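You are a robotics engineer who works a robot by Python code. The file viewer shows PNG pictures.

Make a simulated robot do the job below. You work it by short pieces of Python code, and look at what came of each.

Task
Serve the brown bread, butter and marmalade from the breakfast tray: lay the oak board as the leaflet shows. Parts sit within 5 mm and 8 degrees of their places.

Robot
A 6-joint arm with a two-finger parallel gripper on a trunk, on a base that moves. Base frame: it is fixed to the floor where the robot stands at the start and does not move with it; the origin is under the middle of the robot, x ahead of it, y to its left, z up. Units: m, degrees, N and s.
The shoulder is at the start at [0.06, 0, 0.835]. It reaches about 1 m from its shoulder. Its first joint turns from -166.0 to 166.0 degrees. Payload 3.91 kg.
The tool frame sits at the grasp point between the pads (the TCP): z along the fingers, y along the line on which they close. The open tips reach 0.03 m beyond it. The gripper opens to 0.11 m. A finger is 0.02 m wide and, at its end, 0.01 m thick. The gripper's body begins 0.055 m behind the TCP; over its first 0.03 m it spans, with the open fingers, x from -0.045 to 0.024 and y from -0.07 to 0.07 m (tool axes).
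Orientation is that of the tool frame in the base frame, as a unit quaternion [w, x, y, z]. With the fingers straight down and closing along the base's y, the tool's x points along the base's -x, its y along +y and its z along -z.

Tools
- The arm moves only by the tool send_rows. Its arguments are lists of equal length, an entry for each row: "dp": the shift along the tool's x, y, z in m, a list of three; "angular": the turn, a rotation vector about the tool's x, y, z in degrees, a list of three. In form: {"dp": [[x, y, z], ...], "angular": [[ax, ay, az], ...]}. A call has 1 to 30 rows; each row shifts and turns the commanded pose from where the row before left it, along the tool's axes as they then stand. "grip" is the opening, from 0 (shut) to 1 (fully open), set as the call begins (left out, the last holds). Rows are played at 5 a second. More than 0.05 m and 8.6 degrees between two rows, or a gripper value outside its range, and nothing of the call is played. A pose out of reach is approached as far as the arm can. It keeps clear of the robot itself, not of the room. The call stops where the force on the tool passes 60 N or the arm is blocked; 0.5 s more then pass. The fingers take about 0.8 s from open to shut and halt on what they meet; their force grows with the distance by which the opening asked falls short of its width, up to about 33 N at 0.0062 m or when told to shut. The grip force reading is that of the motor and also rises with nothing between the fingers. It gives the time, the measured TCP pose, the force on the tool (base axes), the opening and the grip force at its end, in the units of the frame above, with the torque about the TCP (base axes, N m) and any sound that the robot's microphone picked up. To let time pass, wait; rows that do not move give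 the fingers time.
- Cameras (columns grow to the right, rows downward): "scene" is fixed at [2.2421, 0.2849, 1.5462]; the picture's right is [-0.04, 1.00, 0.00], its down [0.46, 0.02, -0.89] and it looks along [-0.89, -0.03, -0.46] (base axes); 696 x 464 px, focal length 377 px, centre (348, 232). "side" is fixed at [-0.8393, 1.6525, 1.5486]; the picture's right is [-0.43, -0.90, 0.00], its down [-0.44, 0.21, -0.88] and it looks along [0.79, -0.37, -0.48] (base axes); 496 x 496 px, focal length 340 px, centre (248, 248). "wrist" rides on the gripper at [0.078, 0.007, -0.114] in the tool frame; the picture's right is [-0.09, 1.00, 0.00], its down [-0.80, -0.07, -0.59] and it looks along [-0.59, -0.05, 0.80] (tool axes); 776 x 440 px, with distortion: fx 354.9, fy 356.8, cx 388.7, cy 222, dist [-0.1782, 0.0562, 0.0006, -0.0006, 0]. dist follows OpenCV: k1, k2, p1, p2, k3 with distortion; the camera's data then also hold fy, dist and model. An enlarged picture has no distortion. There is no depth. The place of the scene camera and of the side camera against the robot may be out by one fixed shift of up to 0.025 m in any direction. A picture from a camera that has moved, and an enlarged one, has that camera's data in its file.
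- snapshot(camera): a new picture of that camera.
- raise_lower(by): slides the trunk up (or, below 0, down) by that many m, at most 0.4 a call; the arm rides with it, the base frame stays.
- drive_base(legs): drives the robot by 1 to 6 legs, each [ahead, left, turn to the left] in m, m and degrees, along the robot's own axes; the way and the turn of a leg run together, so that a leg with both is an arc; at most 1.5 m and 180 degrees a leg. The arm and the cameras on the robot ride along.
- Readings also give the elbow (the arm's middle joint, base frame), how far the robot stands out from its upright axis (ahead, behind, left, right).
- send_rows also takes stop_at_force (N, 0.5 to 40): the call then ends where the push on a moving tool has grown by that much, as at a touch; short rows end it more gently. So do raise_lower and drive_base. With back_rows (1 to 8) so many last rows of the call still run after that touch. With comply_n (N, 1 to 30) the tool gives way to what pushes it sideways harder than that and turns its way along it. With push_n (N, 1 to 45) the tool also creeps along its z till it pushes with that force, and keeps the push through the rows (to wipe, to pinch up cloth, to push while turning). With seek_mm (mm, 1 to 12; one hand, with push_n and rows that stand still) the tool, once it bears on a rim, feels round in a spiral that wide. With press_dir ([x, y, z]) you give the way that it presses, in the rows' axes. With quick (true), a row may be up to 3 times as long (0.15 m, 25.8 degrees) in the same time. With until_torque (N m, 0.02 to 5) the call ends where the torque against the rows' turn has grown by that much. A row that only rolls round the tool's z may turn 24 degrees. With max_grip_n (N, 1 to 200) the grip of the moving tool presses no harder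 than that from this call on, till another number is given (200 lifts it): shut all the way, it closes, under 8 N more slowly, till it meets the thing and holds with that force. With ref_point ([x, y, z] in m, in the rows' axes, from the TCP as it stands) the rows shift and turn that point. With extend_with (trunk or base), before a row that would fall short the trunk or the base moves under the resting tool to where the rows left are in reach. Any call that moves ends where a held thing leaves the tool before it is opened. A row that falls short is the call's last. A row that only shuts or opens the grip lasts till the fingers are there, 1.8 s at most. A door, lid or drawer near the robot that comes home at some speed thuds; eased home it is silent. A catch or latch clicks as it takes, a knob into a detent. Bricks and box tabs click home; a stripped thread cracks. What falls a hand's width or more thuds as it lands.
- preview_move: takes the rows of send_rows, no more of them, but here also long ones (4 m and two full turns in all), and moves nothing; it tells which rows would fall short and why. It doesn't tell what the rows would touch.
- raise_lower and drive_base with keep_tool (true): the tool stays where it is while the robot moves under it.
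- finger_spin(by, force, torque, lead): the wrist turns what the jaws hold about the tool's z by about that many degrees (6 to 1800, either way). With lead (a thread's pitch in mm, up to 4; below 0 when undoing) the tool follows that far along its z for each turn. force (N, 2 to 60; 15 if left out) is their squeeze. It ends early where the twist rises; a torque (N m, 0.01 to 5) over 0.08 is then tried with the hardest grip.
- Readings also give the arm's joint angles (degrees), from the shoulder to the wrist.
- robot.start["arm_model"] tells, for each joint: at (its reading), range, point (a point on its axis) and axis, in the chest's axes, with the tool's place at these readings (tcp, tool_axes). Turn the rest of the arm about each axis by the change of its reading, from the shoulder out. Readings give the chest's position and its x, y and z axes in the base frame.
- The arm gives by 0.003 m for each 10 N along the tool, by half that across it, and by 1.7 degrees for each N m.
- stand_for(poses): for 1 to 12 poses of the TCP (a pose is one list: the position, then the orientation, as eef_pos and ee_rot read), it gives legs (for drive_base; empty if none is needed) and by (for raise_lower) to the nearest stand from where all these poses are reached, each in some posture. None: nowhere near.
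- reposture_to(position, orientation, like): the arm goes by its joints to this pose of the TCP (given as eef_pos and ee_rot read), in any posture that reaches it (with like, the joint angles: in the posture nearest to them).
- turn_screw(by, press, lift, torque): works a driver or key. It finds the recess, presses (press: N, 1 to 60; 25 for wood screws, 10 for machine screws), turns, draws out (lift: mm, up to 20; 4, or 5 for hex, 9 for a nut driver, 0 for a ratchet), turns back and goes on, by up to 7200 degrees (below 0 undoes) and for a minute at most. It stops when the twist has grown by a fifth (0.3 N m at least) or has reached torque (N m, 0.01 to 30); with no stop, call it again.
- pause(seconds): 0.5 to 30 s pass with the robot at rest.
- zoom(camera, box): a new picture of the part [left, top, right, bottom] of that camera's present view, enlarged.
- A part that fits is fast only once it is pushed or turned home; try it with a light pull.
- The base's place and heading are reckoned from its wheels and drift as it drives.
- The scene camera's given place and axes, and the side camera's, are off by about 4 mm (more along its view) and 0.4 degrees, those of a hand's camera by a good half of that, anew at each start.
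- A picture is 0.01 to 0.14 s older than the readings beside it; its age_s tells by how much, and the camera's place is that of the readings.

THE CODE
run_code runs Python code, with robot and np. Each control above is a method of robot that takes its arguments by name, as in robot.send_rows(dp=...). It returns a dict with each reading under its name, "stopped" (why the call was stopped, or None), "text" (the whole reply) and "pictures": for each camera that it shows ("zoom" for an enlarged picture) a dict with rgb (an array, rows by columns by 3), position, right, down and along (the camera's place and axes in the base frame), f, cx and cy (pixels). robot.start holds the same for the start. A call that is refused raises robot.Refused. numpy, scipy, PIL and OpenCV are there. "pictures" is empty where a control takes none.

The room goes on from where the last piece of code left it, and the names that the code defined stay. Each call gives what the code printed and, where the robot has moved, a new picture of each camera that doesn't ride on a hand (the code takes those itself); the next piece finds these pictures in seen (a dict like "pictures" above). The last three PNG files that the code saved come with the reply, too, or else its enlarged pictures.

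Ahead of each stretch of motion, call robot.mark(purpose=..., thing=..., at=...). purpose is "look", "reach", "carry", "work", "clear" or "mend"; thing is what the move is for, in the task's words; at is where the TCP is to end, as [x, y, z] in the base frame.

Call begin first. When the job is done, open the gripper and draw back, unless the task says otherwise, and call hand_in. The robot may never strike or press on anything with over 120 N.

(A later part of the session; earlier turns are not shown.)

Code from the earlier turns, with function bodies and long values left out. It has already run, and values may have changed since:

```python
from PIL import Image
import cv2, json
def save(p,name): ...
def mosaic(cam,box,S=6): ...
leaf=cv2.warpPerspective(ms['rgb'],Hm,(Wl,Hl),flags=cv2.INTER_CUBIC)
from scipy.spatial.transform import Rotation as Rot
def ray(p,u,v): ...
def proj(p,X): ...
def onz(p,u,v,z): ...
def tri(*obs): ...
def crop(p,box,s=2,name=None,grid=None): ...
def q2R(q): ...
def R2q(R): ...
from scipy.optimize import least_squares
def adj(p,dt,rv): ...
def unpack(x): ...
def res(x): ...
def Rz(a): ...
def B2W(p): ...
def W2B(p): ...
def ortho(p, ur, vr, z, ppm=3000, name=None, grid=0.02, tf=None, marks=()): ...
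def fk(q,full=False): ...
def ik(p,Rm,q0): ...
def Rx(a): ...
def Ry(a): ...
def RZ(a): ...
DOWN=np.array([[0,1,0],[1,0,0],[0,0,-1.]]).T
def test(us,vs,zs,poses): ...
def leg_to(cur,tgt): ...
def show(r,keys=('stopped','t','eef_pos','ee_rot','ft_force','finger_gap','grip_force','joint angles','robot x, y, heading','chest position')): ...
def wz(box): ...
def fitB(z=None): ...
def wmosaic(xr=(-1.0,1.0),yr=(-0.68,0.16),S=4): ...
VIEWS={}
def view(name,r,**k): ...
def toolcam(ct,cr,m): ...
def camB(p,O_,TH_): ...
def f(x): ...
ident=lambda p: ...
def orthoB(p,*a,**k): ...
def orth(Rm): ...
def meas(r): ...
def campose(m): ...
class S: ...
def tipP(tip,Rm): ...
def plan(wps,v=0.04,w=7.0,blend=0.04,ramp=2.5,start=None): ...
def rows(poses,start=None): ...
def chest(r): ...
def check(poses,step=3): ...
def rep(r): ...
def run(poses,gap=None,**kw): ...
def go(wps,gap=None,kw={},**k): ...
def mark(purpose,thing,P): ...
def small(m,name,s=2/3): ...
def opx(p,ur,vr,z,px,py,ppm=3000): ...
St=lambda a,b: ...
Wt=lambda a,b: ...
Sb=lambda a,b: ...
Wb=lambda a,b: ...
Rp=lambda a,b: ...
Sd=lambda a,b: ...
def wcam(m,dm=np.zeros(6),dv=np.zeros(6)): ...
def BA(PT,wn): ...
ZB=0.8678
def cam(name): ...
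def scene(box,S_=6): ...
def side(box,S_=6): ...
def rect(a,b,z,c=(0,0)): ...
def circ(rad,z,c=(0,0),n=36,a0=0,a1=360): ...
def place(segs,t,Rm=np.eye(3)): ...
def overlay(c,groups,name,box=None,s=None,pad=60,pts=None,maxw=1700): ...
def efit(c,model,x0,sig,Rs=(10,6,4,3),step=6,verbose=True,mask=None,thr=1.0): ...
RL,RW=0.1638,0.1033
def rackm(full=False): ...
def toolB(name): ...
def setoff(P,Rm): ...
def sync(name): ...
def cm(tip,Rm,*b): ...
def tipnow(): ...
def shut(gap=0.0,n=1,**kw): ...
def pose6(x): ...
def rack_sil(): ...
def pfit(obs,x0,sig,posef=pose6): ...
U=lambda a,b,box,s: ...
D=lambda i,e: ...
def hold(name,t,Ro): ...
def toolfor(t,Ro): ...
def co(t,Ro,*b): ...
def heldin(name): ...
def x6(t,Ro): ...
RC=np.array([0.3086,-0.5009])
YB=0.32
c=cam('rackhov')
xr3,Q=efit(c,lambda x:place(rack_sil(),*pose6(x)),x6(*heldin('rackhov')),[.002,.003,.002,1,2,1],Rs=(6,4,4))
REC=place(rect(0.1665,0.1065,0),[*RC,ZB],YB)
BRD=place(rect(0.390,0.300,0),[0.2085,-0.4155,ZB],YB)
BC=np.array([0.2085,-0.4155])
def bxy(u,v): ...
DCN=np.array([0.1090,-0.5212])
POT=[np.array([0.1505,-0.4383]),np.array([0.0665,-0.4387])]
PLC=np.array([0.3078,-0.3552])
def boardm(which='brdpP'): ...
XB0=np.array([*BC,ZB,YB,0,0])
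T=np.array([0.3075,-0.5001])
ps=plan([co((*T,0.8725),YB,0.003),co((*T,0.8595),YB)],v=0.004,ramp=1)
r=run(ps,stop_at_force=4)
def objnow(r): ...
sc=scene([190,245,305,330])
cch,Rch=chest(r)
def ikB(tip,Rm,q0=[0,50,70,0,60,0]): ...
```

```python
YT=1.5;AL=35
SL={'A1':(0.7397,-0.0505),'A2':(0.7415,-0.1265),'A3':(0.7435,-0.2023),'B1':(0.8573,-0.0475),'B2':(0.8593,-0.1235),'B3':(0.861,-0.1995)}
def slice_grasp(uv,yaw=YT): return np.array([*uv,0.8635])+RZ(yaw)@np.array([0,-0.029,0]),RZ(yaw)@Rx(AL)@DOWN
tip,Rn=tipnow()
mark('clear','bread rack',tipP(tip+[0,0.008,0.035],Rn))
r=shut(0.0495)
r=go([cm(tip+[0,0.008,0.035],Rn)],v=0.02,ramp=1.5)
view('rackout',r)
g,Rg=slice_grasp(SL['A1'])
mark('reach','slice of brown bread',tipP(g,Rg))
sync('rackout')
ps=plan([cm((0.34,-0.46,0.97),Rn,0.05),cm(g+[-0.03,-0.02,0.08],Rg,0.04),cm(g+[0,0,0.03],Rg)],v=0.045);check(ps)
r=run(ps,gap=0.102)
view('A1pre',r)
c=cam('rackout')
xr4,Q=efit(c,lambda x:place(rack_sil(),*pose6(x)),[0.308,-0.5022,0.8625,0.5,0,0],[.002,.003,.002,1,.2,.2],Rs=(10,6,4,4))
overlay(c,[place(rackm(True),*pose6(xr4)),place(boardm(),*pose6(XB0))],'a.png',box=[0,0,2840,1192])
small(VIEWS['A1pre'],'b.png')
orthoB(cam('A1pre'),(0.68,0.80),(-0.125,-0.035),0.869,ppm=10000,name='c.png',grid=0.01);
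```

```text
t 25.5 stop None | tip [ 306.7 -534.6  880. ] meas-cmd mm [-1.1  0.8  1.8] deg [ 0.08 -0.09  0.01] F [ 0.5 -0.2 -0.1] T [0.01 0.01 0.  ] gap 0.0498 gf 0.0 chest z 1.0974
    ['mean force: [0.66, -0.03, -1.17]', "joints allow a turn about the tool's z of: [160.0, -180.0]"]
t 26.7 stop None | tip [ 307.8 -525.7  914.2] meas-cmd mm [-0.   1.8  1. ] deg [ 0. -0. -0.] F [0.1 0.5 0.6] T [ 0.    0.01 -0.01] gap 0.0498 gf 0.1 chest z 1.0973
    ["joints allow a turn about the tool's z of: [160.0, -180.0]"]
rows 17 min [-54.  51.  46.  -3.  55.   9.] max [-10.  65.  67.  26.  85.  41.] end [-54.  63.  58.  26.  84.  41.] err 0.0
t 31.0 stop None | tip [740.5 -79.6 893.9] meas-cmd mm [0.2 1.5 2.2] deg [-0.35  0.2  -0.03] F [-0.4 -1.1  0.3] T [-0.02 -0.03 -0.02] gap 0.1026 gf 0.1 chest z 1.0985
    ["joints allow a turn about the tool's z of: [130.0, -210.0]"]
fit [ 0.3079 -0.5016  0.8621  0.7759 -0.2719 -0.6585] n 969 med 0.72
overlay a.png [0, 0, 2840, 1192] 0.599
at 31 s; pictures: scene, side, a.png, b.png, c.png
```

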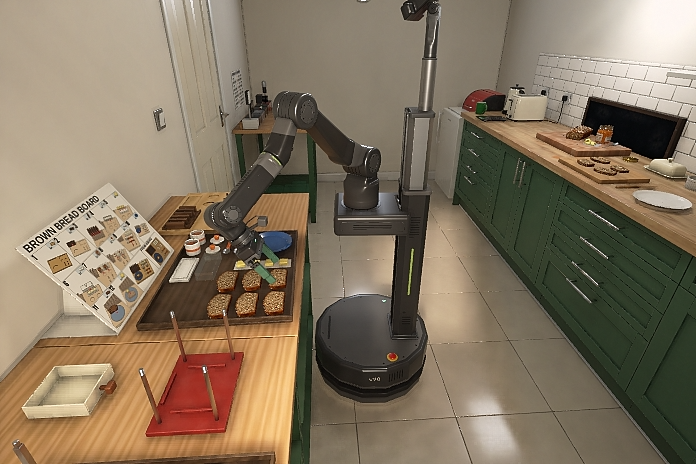

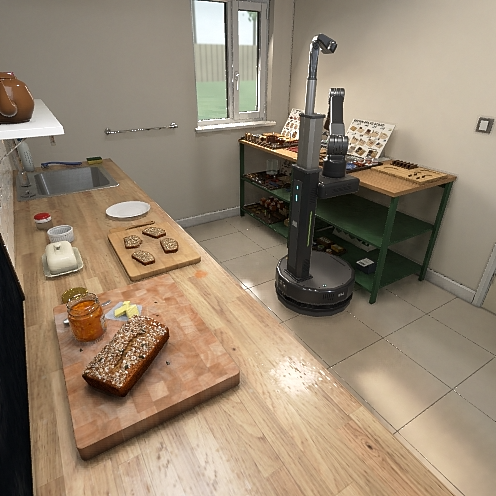

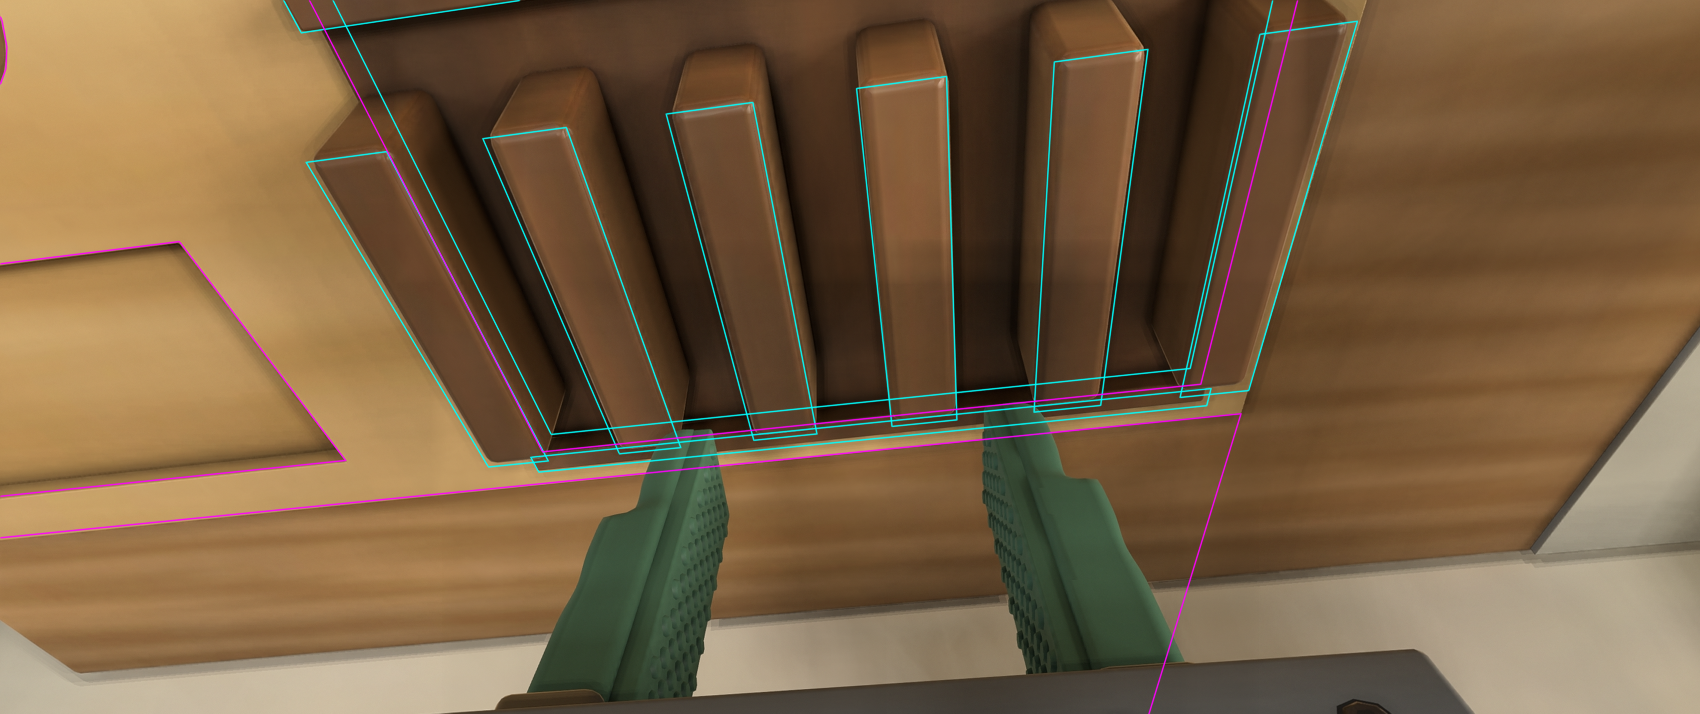

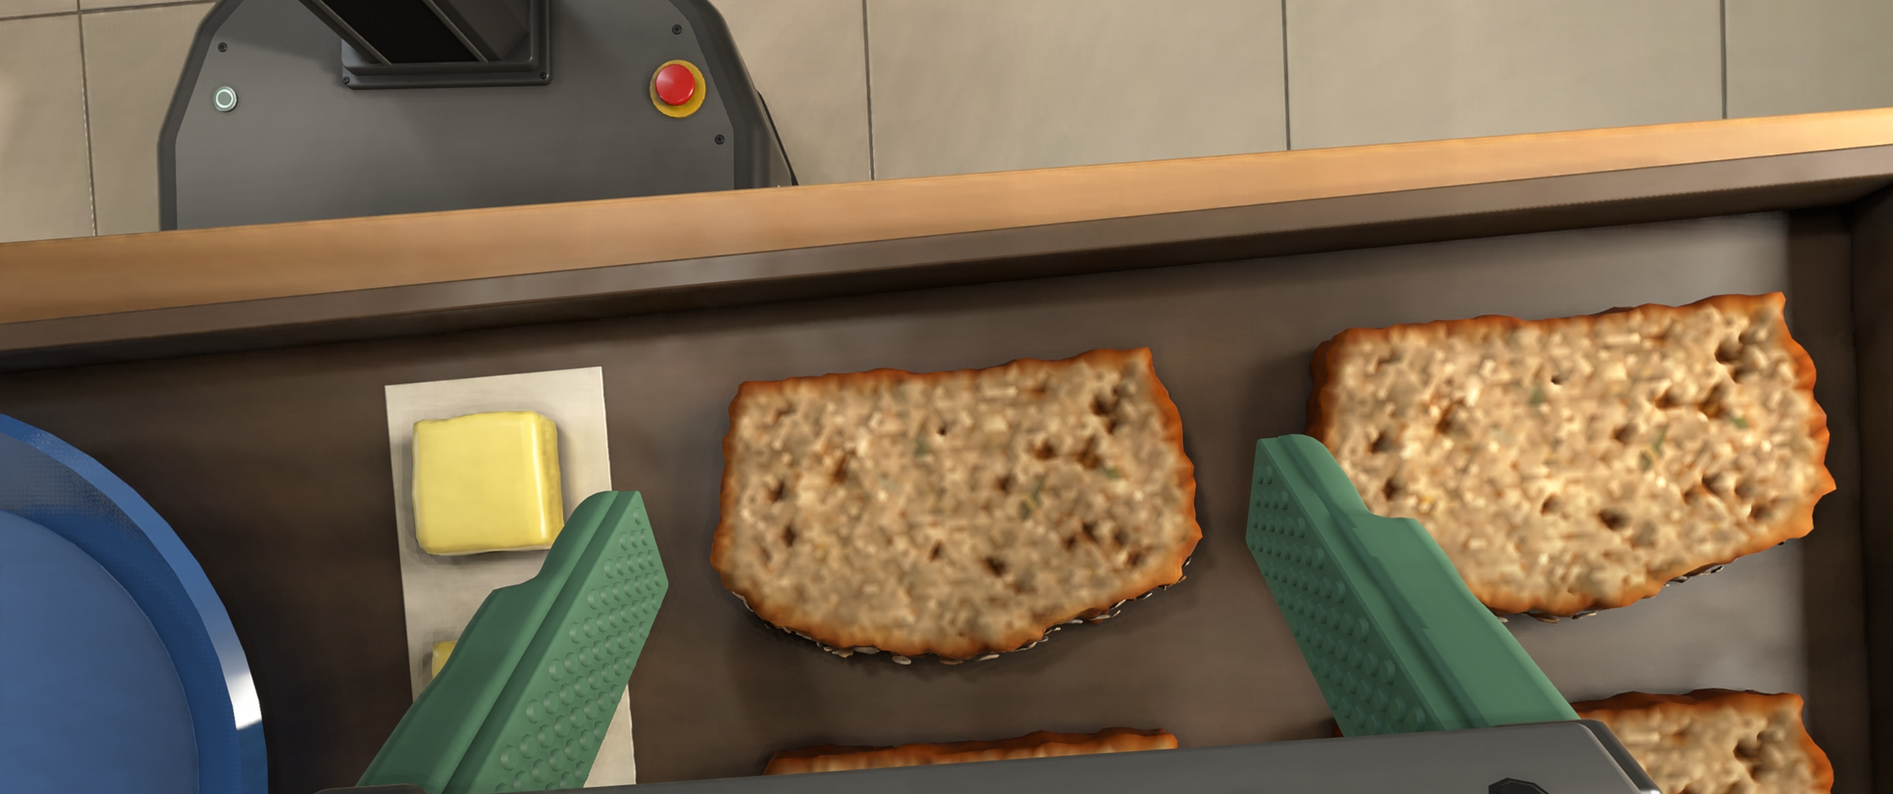

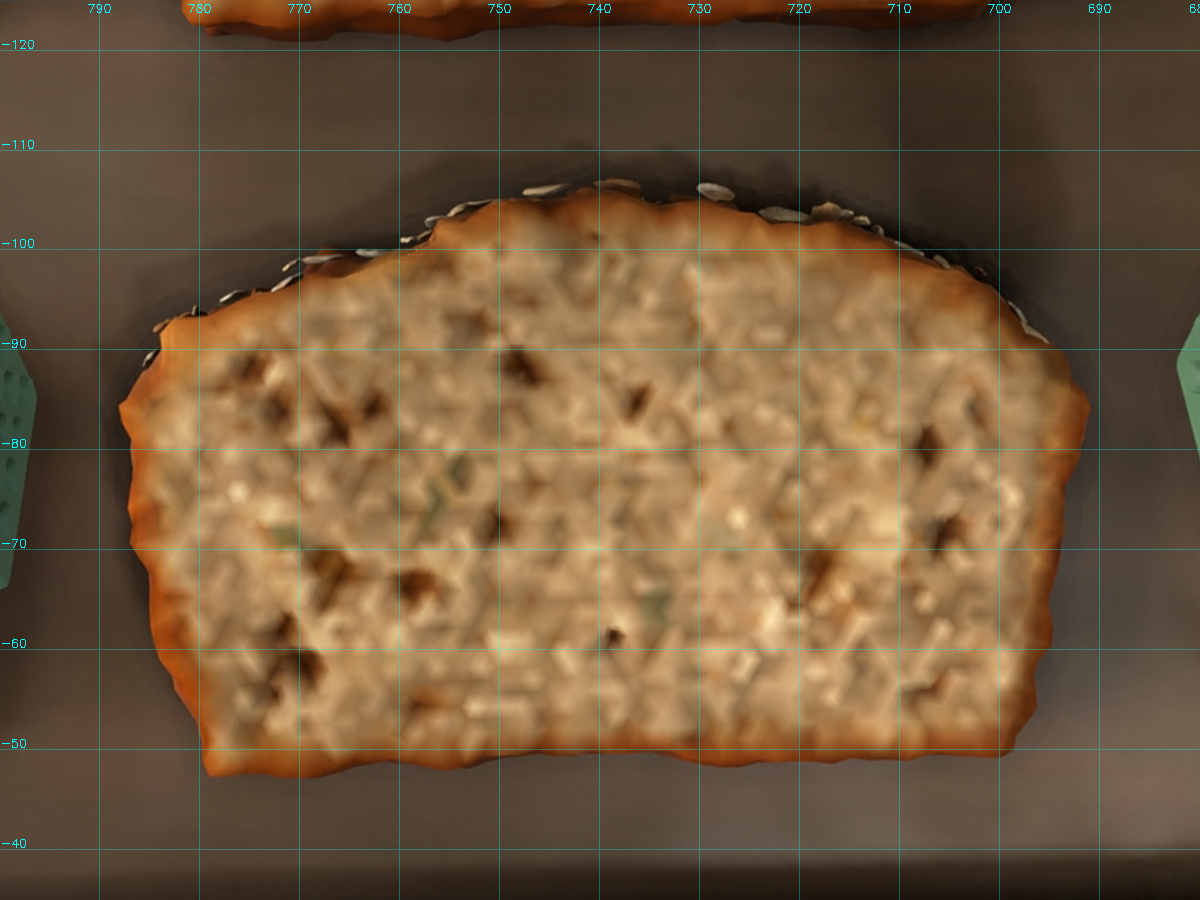

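```python
c=cam('A1pre')
PPM=8000
def patch(c,t,Ro,xr=(-0.05,0.05),yr=(-0.06,0.003),ppm=PPM,z=0.0):
    W=int((xr[1]-xr[0])*ppm);H=int((yr[1]-yr[0])*ppm)
    xx,yy=np.meshgrid(xr[0]+(np.arange(W)+.5)/ppm,yr[0]+(np.arange(H)+.5)/ppm)
    X=np.stack([xx.ravel(),yy.ravel(),np.full(xx.size,z)],-1)@Ro.T+t
    uv=proj(c,X).reshape(H,W,2).astype(np.float32)-0.5
    return cv2.remap(c['rgb'],uv[...,0],uv[...,1],cv2.INTER_CUBIC)
def hp(im):
    g=np.log(im.astype(np.float32)[...,:2].mean(2)+20);return cv2.GaussianBlur(g,(0,0),2)-cv2.GaussianBlur(g,(0,0),14)
def mkref(zt):
    p=onz(c,*proj(c,[0.7394,-0.0487,0.869])[0],zt);return hp(patch(c,p,RZ(YT))),p
GP=[(x,y) for x in np.arange(-0.036,0.0361,0.008) for y in np.arange(-0.048,-0.005,0.007) if (abs(x)<0.03 or -0.04<y<-0.01) and (y>-0.043 or abs(x)<0.014)]
def tfit(c,t,Ro,sig=(.01,.01,.01,5,5,5),srch=(50,10,5),verbose=True,minc=0.55):
    t0,R0_=np.array(t,float),Ro.copy();sig=np.array(sig,float);y=np.zeros(6)
    ps=lambda y:(t0+y[:3]*sig[:3],Rot.from_rotvec(np.radians(y[3:]*sig[3:])).as_matrix()@R0_)
    for sr in srch:
        t,Ro=ps(y);m=sr/PPM
        im=hp(patch(c,t,Ro,(-0.05-m,0.05+m+1e-9),(-0.06-m,0.003+m+1e-9)));X=[];UV=[]
        for x_,y_ in GP:
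            i,j=int(round((x_+0.05)*PPM)),int(round((y_+0.06)*PPM));h=40
            res=cv2.matchTemplate(im[j-h:j+h+2*sr,i-h:i+h+2*sr],REF[j-h:j+h,i-h:i+h],cv2.TM_CCOEFF_NORMED)
            _,mx,_,(a,b)=cv2.minMaxLoc(res)
            if mx<minc or a in(0,2*sr) or b in(0,2*sr): continue
            da=(res[b,a-1]-res[b,a+1])/(2*(res[b,a-1]+res[b,a+1]-2*mx));db=(res[b-1,a]-res[b+1,a])/(2*(res[b-1,a]+res[b+1,a]-2*mx))
            X.append((x_,y_,0));UV.append(proj(c,Ro@np.array([x_+(a+da-sr)/PPM,y_+(b+db-sr)/PPM,0])+t)[0])
        X=np.array(X);UV=np.array(UV)
        if len(X)<6: print('tfit: few matches',len(X));return None
        def f(y):
            t,Ro=ps(y);return np.r_[(proj(c,X@Ro.T+t)-UV).ravel()/0.6,y]
        s=least_squares(f,y,loss='cauchy');y=s.x
    t,Ro=ps(y)
    if verbose: print('slice',(t*1000).round(1),'turn from guess',(y[3:]*sig[3:]).round(2),'shift',(y[:3]*sig[:3]*1000).round(1),'n',len(X),'med',round(float(np.median(abs(s.fun[:-6]))*0.6),2))
    return t,Ro
REF,p=mkref(0.869)
a=tfit(c,[0.857,-0.0457,0.869],RZ(YT),sig=(.01,.01,1e-5,.01,.01,3));print(np.linalg.norm(a[0]-p))
sc=scene([190,245,305,330])
res={}
for n in SL:
    if n=='A1': continue
    res[n]=tfit(sc,[SL[n][0],SL[n][1]+0.0015,0.869],RZ(YT),sig=(.01,.01,1e-5,.01,.01,.3),minc=0.35)
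tfit(cam('top'),[*SL['A3'],0.869],RZ(YT),sig=(.01,.01,1e-5,.01,.01,.3),minc=0.35);
```

```text
slice [856.4 -45.6 869. ] turn from guess [ 0.    0.   -0.05] shift [-0.6  0.1 -0. ] n 59 med 0.41
0.11699621152491659
slice [ 742.1 -126.7  869. ] turn from guess [ 0.    0.   -0.03] shift [ 0.6 -1.7  0. ] n 47 med 0.24
slice [ 744.2 -202.8  869. ] turn from guess [ 0.    0.   -0.14] shift [ 0.7 -2.   0. ] n 51 med 0.24
slice [858.  -47.7 869. ] turn from guess [ 0.    0.   -0.08] shift [ 0.7 -1.7  0. ] n 49 med 0.25
slice [ 860.1 -123.8  869. ] turn from guess [ 0.    0.   -0.08] shift [ 0.8 -1.8  0. ] n 48 med 0.27
slice [ 862.1 -199.9  869. ] turn from guess [ 0.    0.   -0.11] shift [ 1.1 -1.9  0. ] n 49 med 0.27
slice [ 742.9 -202.9  869. ] turn from guess [-0.   -0.   -0.04] shift [-0.6 -0.6  0. ] n 60 med 0.26
at 31 s; pictures: 172_zoom.png, 173_zoom.png, 174_zoom.png
```

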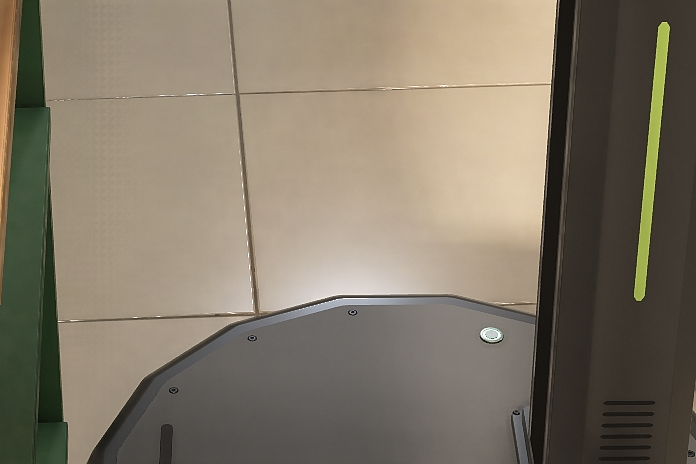

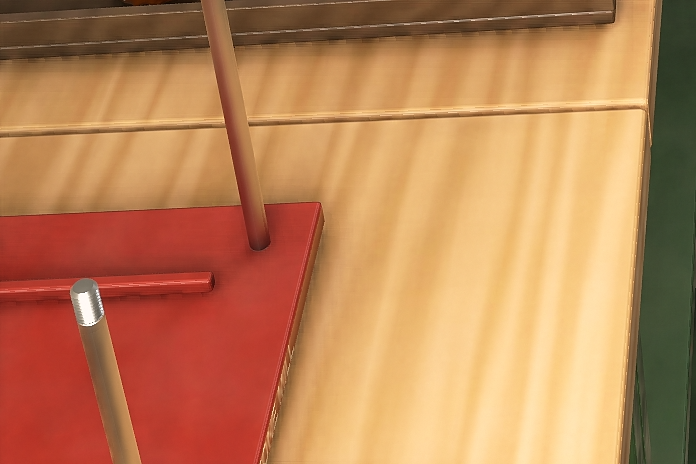

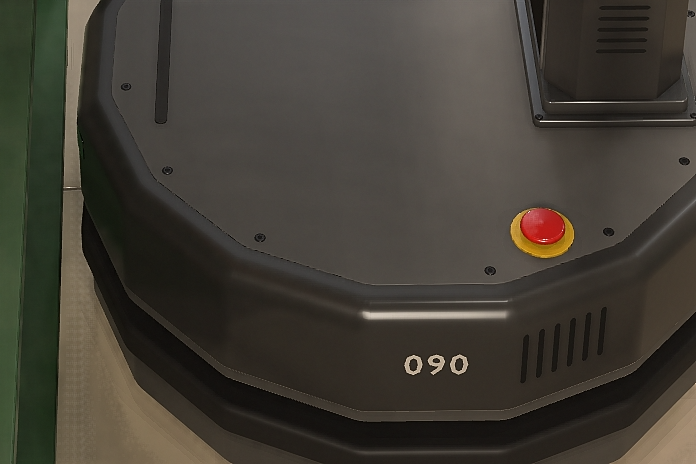

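```python
REF,p=mkref(0.8674);print(p)
def blank(): Image.new('RGB',(8,8)).save('none.png')
def slice_tip(t,Ro):
    yaw=x6(t,Ro)[3];return np.array(t)+RZ(yaw)@np.array([0,-0.028,-0.0044]),RZ(yaw)@Rx(AL)@DOWN
sync('A1pre')
g,Rg=slice_tip(p,RZ(YT))
r=go([cm(g+[0,0,0.016],Rg,0.006),cm(g,Rg)],v=0.012,ramp=1.5)
view('A1down',r,xr=(-0.7,0.95));c=cam('A1down')
a=tfit(c,p,RZ(YT),sig=(.005,.005,.005,.3,.3,.3))
P,Rm=toolB('A1down');tp=P+0.03*Rm[:,2];print('tip rel slice',RZ(-YT)@(tp-a[0])*1000)
small(VIEWS['A1down'],'a.png',0.5)
```

```text
[ 0.7393 -0.0483  0.8674]
t 32.1 stop None | tip [739.6 -76.8 864.8] meas-cmd mm [-0.6  0.1  2.7] deg [0.04 0.29 0.06] F [0.8 0.  3.3] T [ 0.06  0.21 -0.03] gap 0.1024 gf 0.0 chest z 1.0986
    ["joints allow a turn about the tool's z of: [130.0, -210.0]"]
slice [740.4 -48.2 868.1] turn from guess [ 0.53 -0.11 -0.06] shift [1.  0.1 0.7] n 60 med 0.14
tip rel slice [ -1.3149 -28.5525  -4.4308]
at 32 s; pictures: scene, side, a.png
```

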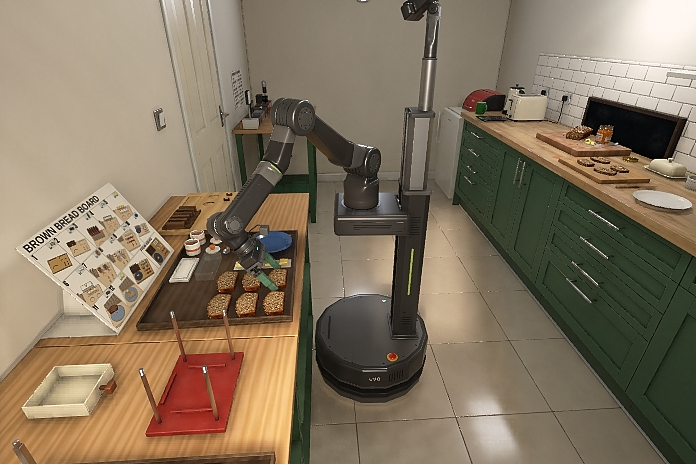

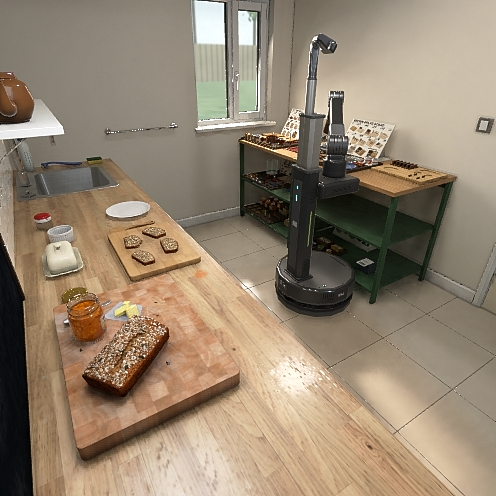

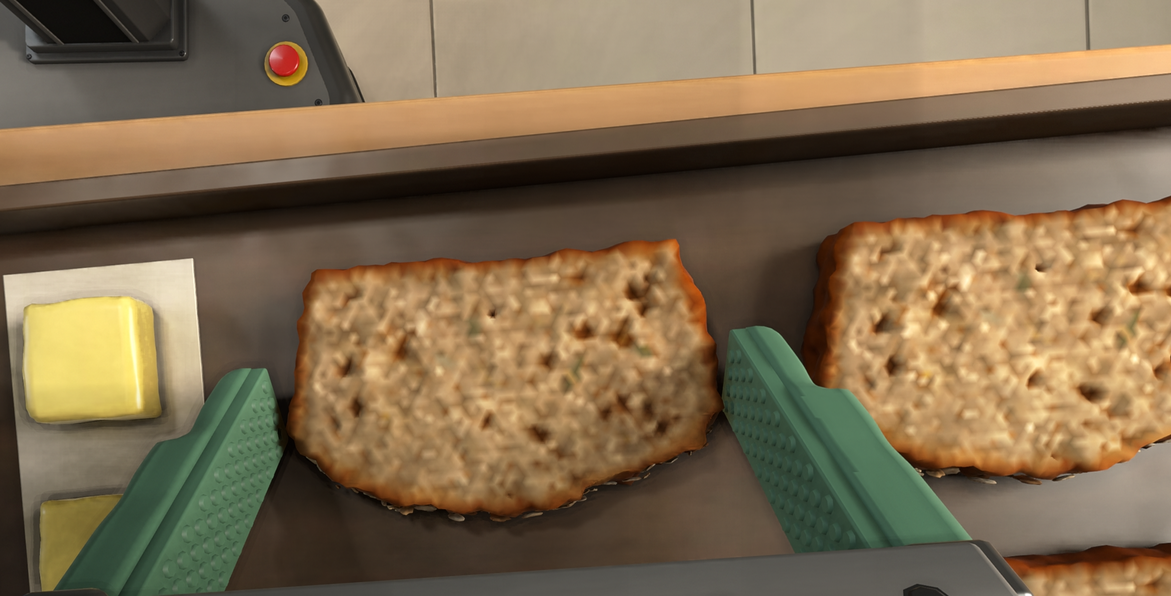

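```python
sync('A1down');tip,Rn=tipnow()
r=run([cm(tip+[0.001,0,0.0012],Rn)[:2]]*4,gap=0.0,max_grip_n=7.5)
view('A1grip',r,xr=(-0.5,0.55));c=cam('A1grip')
a=tfit(c,*a,sig=(.005,.005,.005,3,3,3))
P,Rm=toolB('A1grip');tp=P+0.03*Rm[:,2];print('tip rel slice',RZ(-YT)@(tp-a[0])*1000,x6(*a))
small(VIEWS['A1grip'],'a.png',0.5)
```

```text
t 33.5 stop None | tip [740.6 -76.6 863.6] meas-cmd mm [-0.7  0.3  0.3] deg [-0.07  0.24 -0.04] F [ 0.3  0.5 -0.2] T [-0.01  0.   -0.01] gap 0.097 gf 8.8 chest z 1.0985
    ['mean force: [0.05, -0.17, 0.17]', "joints allow a turn about the tool's z of: [130.0, -210.0]"]
slice [740.1 -49.4 868.4] turn from guess [ 0.07 -0.04  0.22] shift [-0.3 -1.2  0.3] n 60 med 0.18
tip rel slice [ -0.3581 -28.3422  -4.3791] [ 0.7401 -0.0494  0.8684  1.6651  0.5917 -0.1695]
at 34 s; pictures: scene, side, a.png
```

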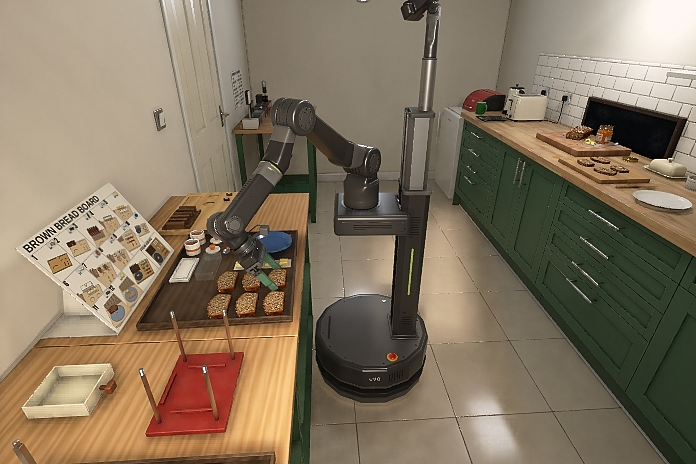

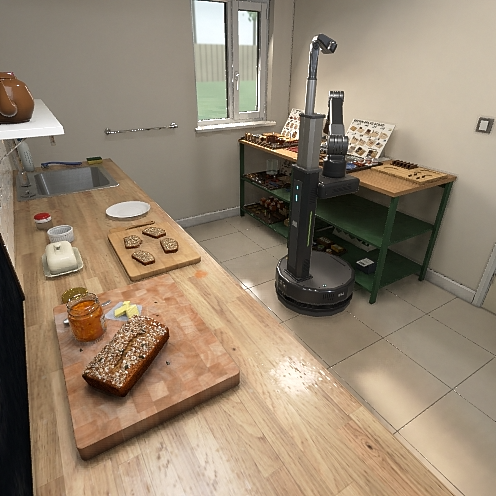

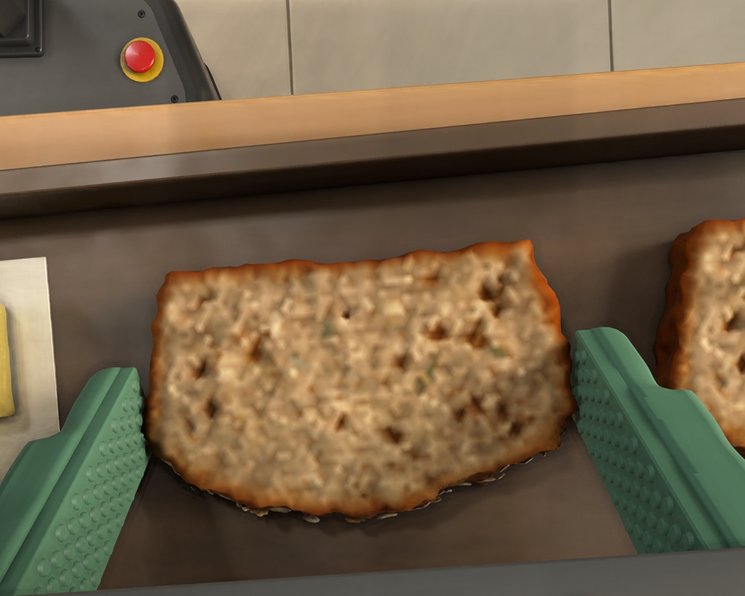

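```python
sc=scene([150,190,215,240])
def rack_sc():
    sg=rect(RL,0.005,0.0145,(0,RW/2-0.0025))+[rect(RL,0.005,0.0145,(0,-RW/2+0.0025))[2]]
    for i in range(6): sg+=rect(0.0128,0.0662,0.0318,((i-2.5)*0.03,0))[:3]
    return sg
xs,Q=efit(sc,lambda x:place(rack_sc(),*pose6(x)),[0.3079,-0.5016,0.8621,0.5,0,0],[.002,.003,1e-5,1,.001,.001],Rs=(3,2,2),step=3)
overlay(sc,[place(rackm(),*pose6(xs))],'a.png',pad=20)
RACK=np.array([0.3082,-0.5018,0.8621,0.5,0,0])
RUP=RZ(90)@Rx(-90)
def slot(k,h,rk=None):
    t,Ro=pose6(RACK if rk is None else rk);return t+Ro@np.array([(3-k)*0.03-0.006,0,0.0075+h]),Ro@RUP
GPTS=np.array([[x_,y_,z_] for x_ in(-0.045,0.024) for y_ in(-0.07,0.07) for z_ in(-0.055,-0.115)]+[[x_,y_,z_] for x_ in(0.065,0.11) for y_ in(-0.01,0.025) for z_ in(-0.105,-0.15)]+[[x_,y_,z_] for x_ in(-0.06,0.06) for y_ in(-0.06,0.06) for z_ in(-0.16,-0.25)])
def room(poses):
    A=np.array([GPTS@Rm.T+P for P,Rm in poses]);F=A.reshape(-1,3)
    d=(F[:,1]+0.447)*0.838+(F[:,2]-0.853)*0.546;du=np.maximum(0.524-F[:,0],0)
    print('hand lowest',A[...,2].min(1).round(3)[::2],'leaflet gap',np.hypot(np.maximum(d,0),du).min().round(3))
def mid(Ra,Rb,t): return Ra@Rot.from_rotvec(Rot.from_matrix(Ra.T@Rb).as_rotvec()*t).as_matrix()
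def slice_carry(name,a,k):
    sync(name);hold(name,a[0],Rx(-0.4)@a[1])
    tip,Rn=tipnow();Ph,Rh=toolfor(*slot(k,0.033));th=Ph+0.03*Rh[:,2]
    w1=tip+[-0.004,0,0.045];w2=tip+(th-tip)*0.15;w2[2]=0.975
    w3=tip+(th-tip)*0.78;w3[2]=0.985
    ps=plan([cm(w1,Rn,0.02),cm(w2,mid(Rn,Rh,0.2),0.05),cm(w3,mid(Rn,Rh,0.85),0.06),cm(th+[0,0,0.03],Rh,0.025),cm(th,Rh)],v=0.042,w=7.5);check(ps);room(ps)
    mark('carry','slice of brown bread',toolfor(*slot(k,0))[0]);return ps
ps=slice_carry('A1grip',a,1)
dp,an=rows(ps);print(robot.preview_move(dp=dp,angular=an)['text'] if len(dp)<=30 else len(dp))
```

```text
fit [ 0.3081 -0.5001  0.8621  0.3669 -0.     -0.    ] n 302 med 0.26
overlay a.png [51, 72, 326, 245] 4
rows 21 min [ -54.   46.   25.   19.   61. -104.] max [ 3. 77. 73. 55. 88. 40.] end [   3.   77.   25.   55.   88. -104.] err 0.0
hand lowest [0.914 0.969 1.01  1.027 1.032 1.025 1.02  1.017 0.985 0.948 0.916] leaflet gap 0.135
every row is in reach
at 34 s; pictures: scene, side, a.png
```

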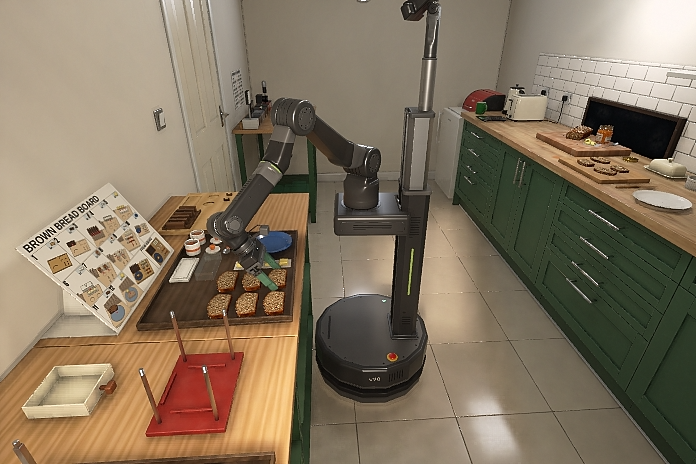

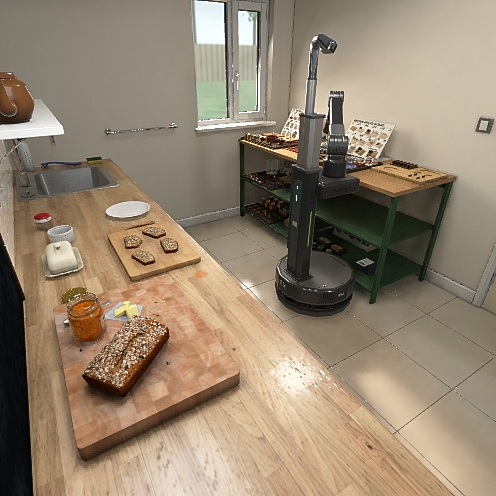

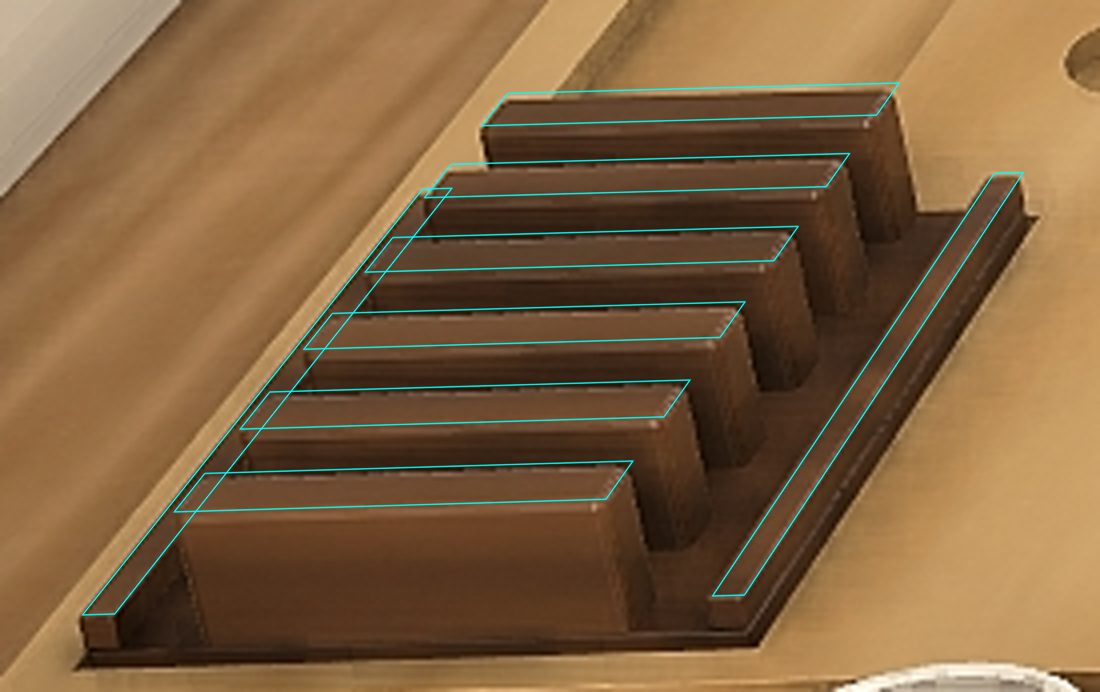

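```python
r=run(ps)
view('A1hov',r,xr=(-0.7,0.7));c=cam('A1hov')
a=tfit(c,*heldin('A1hov'),sig=(.005,.005,.005,5,5,5))
def slm(): 
    o=np.array([(-0.0405,0),(0.040,0),(0.0485,-0.036),(0.045,-0.044),(0.018,-0.054),(0,-0.057),(-0.022,-0.055),(-0.04,-0.047),(-0.0485,-0.036)])
    return [(np.r_[o[i],z],np.r_[o[(i+1)%len(o)],z]) for i in range(len(o)) for z in(0,-0.012)]
RACK=np.array([0.3086,-0.5009,0.8613,0.4,0,0])
overlay(c,[place(rackm(),*pose6(RACK)),place(slm(),*a)],'a.png',box=[0,0,c['rgb'].shape[1],1192])
sc=scene([150,170,215,240]);overlay(sc,[place(rackm(),*pose6(RACK)),place(slm(),*a)],'b.png',pad=40);
```

```text
t 38.7 stop None | tip [ 366.  -498.7  932.8] meas-cmd mm [-1.3  2.4  2.5] deg [-0.17  0.08 -0.24] F [-0.3 -0.5  0.5] T [ 0.    0.02 -0.03] gap 0.097 gf 8.3 chest z 1.0974
    ["joints allow a turn about the tool's z of: [270.0, -60.0]"]
slice [ 363.  -498.3  905.2] turn from guess [-0.03  0.36 -0.45] shift [ 0.1 -0.1  0.1] n 56 med 0.4
overlay a.png [0, 0, 1987, 1192] 0.839
overlay b.png [24, 163, 345, 387] 4
at 39 s; pictures: scene, side, a.png, b.png
```

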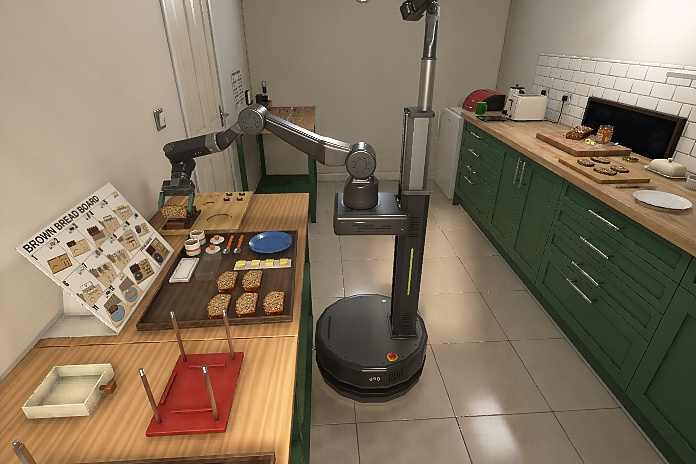

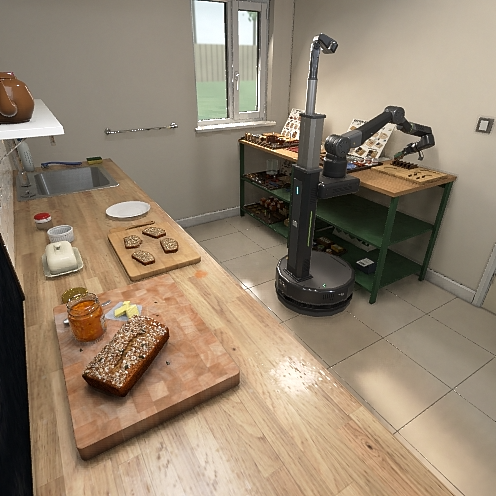

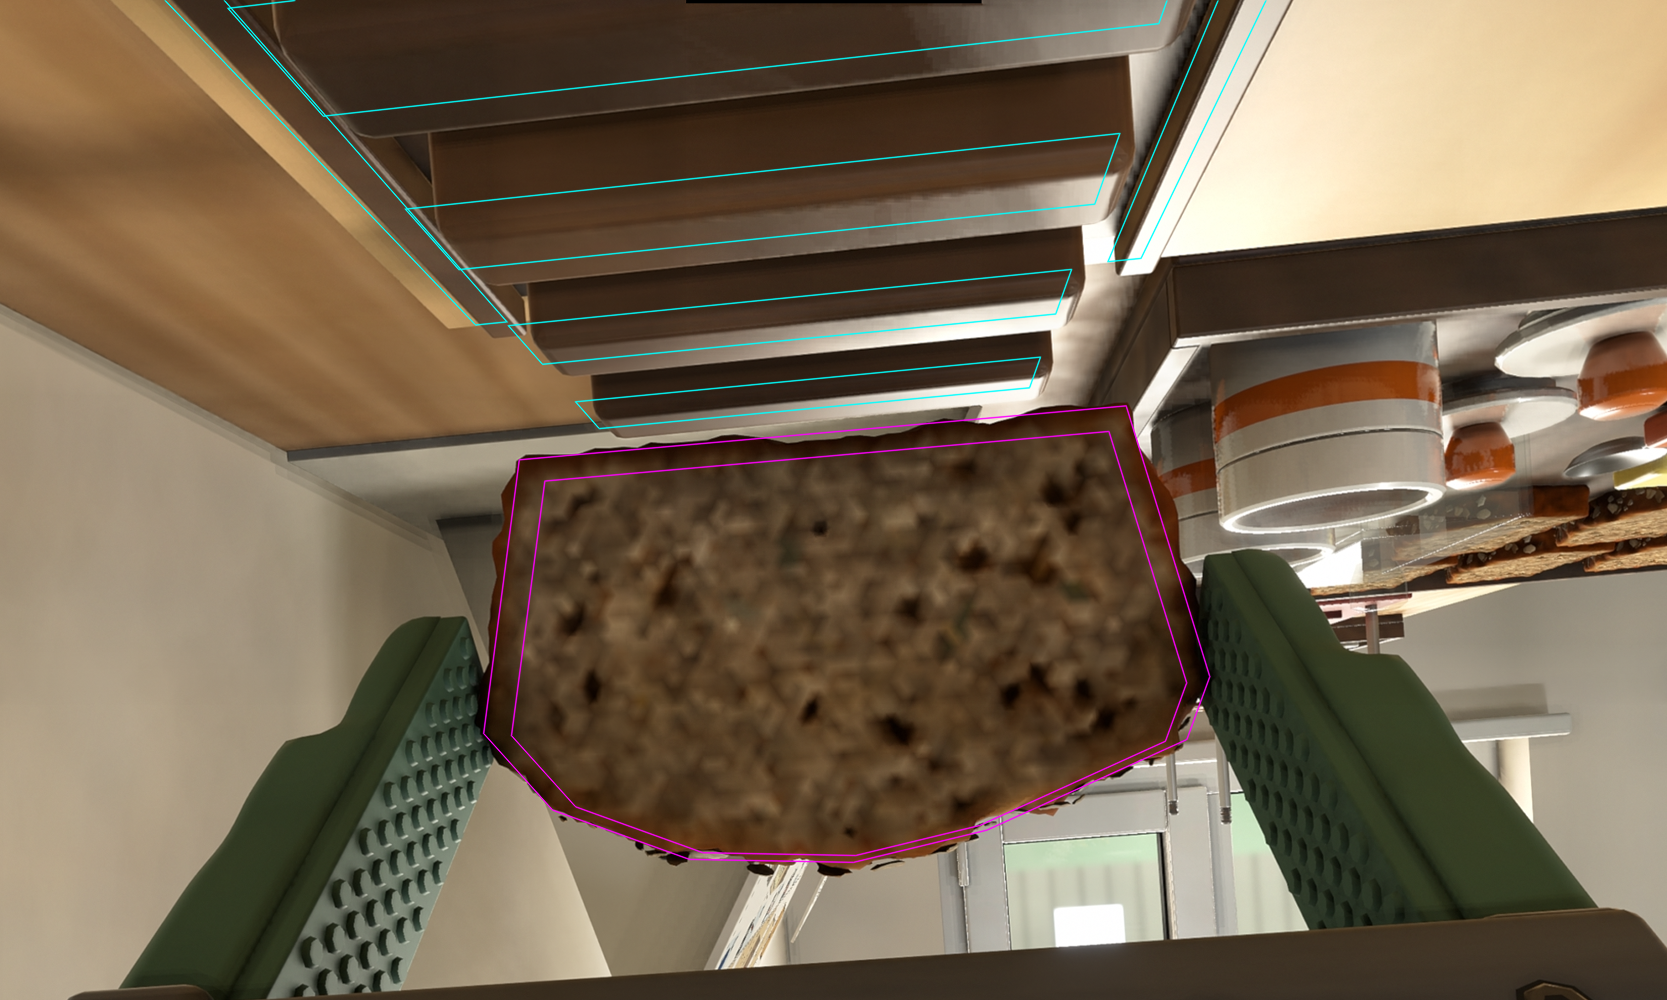

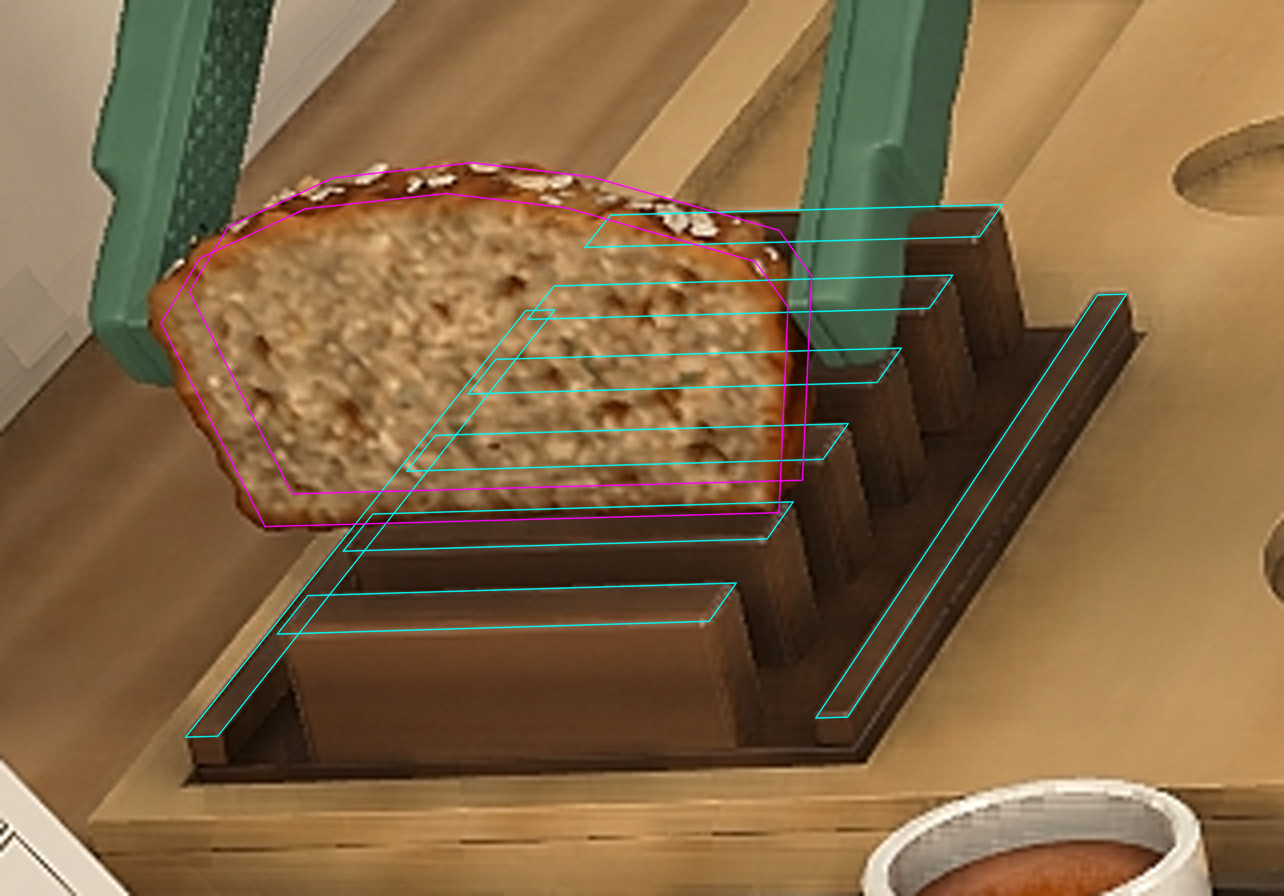

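```python
def rack_end(Ld=0.067,ks=range(6),near=True):
    sg=[]
    for i in ks:
        x=(i-2.5)*0.03
        sg.append((np.array([x+0.0058,-0.029,0.0321]),np.array([x+0.0058,0.029,0.0321])))
        for s_ in(-1,1): sg.append((np.array([x-0.0054,s_*(Ld/2-0.0001),0.0235]),np.array([x-0.0054,s_*(Ld/2-0.0001),0.0295])))
    e=rect(RL,0.005,0.0145,(0,RW/2-0.0025));sg+=[e[0],e[2],e[3]]
    e=rect(RL,0.005,0.0145,(0,-RW/2+0.0025));sg+=[e[2]]
    return sg
xe,Q=efit(c,lambda x:place(rack_end(x[6],range(2,6)),*pose6(x)),[0.3086,-0.499,0.8631,0.4,0,0,0.067],[.003,.003,.003,.4,.15,.15,0.0005],Rs=(12,8,5,4),step=4)
overlay(c,[place(rack_end(xe[6]),*pose6(xe))],'a.png',box=[150,0,1600,620],pts=Q)
z=robot.zoom(camera='scene',box=[78,208,112,248])['pictures']['zoom']
L=leaf[150:580,770:1140];L2=leaf[1030:1460,50:1320]
Image.fromarray(cv2.resize(L,None,fx=2.4,fy=2.4,interpolation=cv2.INTER_CUBIC)).save('b.png')
```

```text
fit [ 0.3115 -0.4991  0.8628  0.5529  0.0605 -0.1587  0.068 ] n 2254 med 0.27
overlay a.png [150, 0, 1600, 620] 1.172
at 39 s; pictures: a.png, b.png
```

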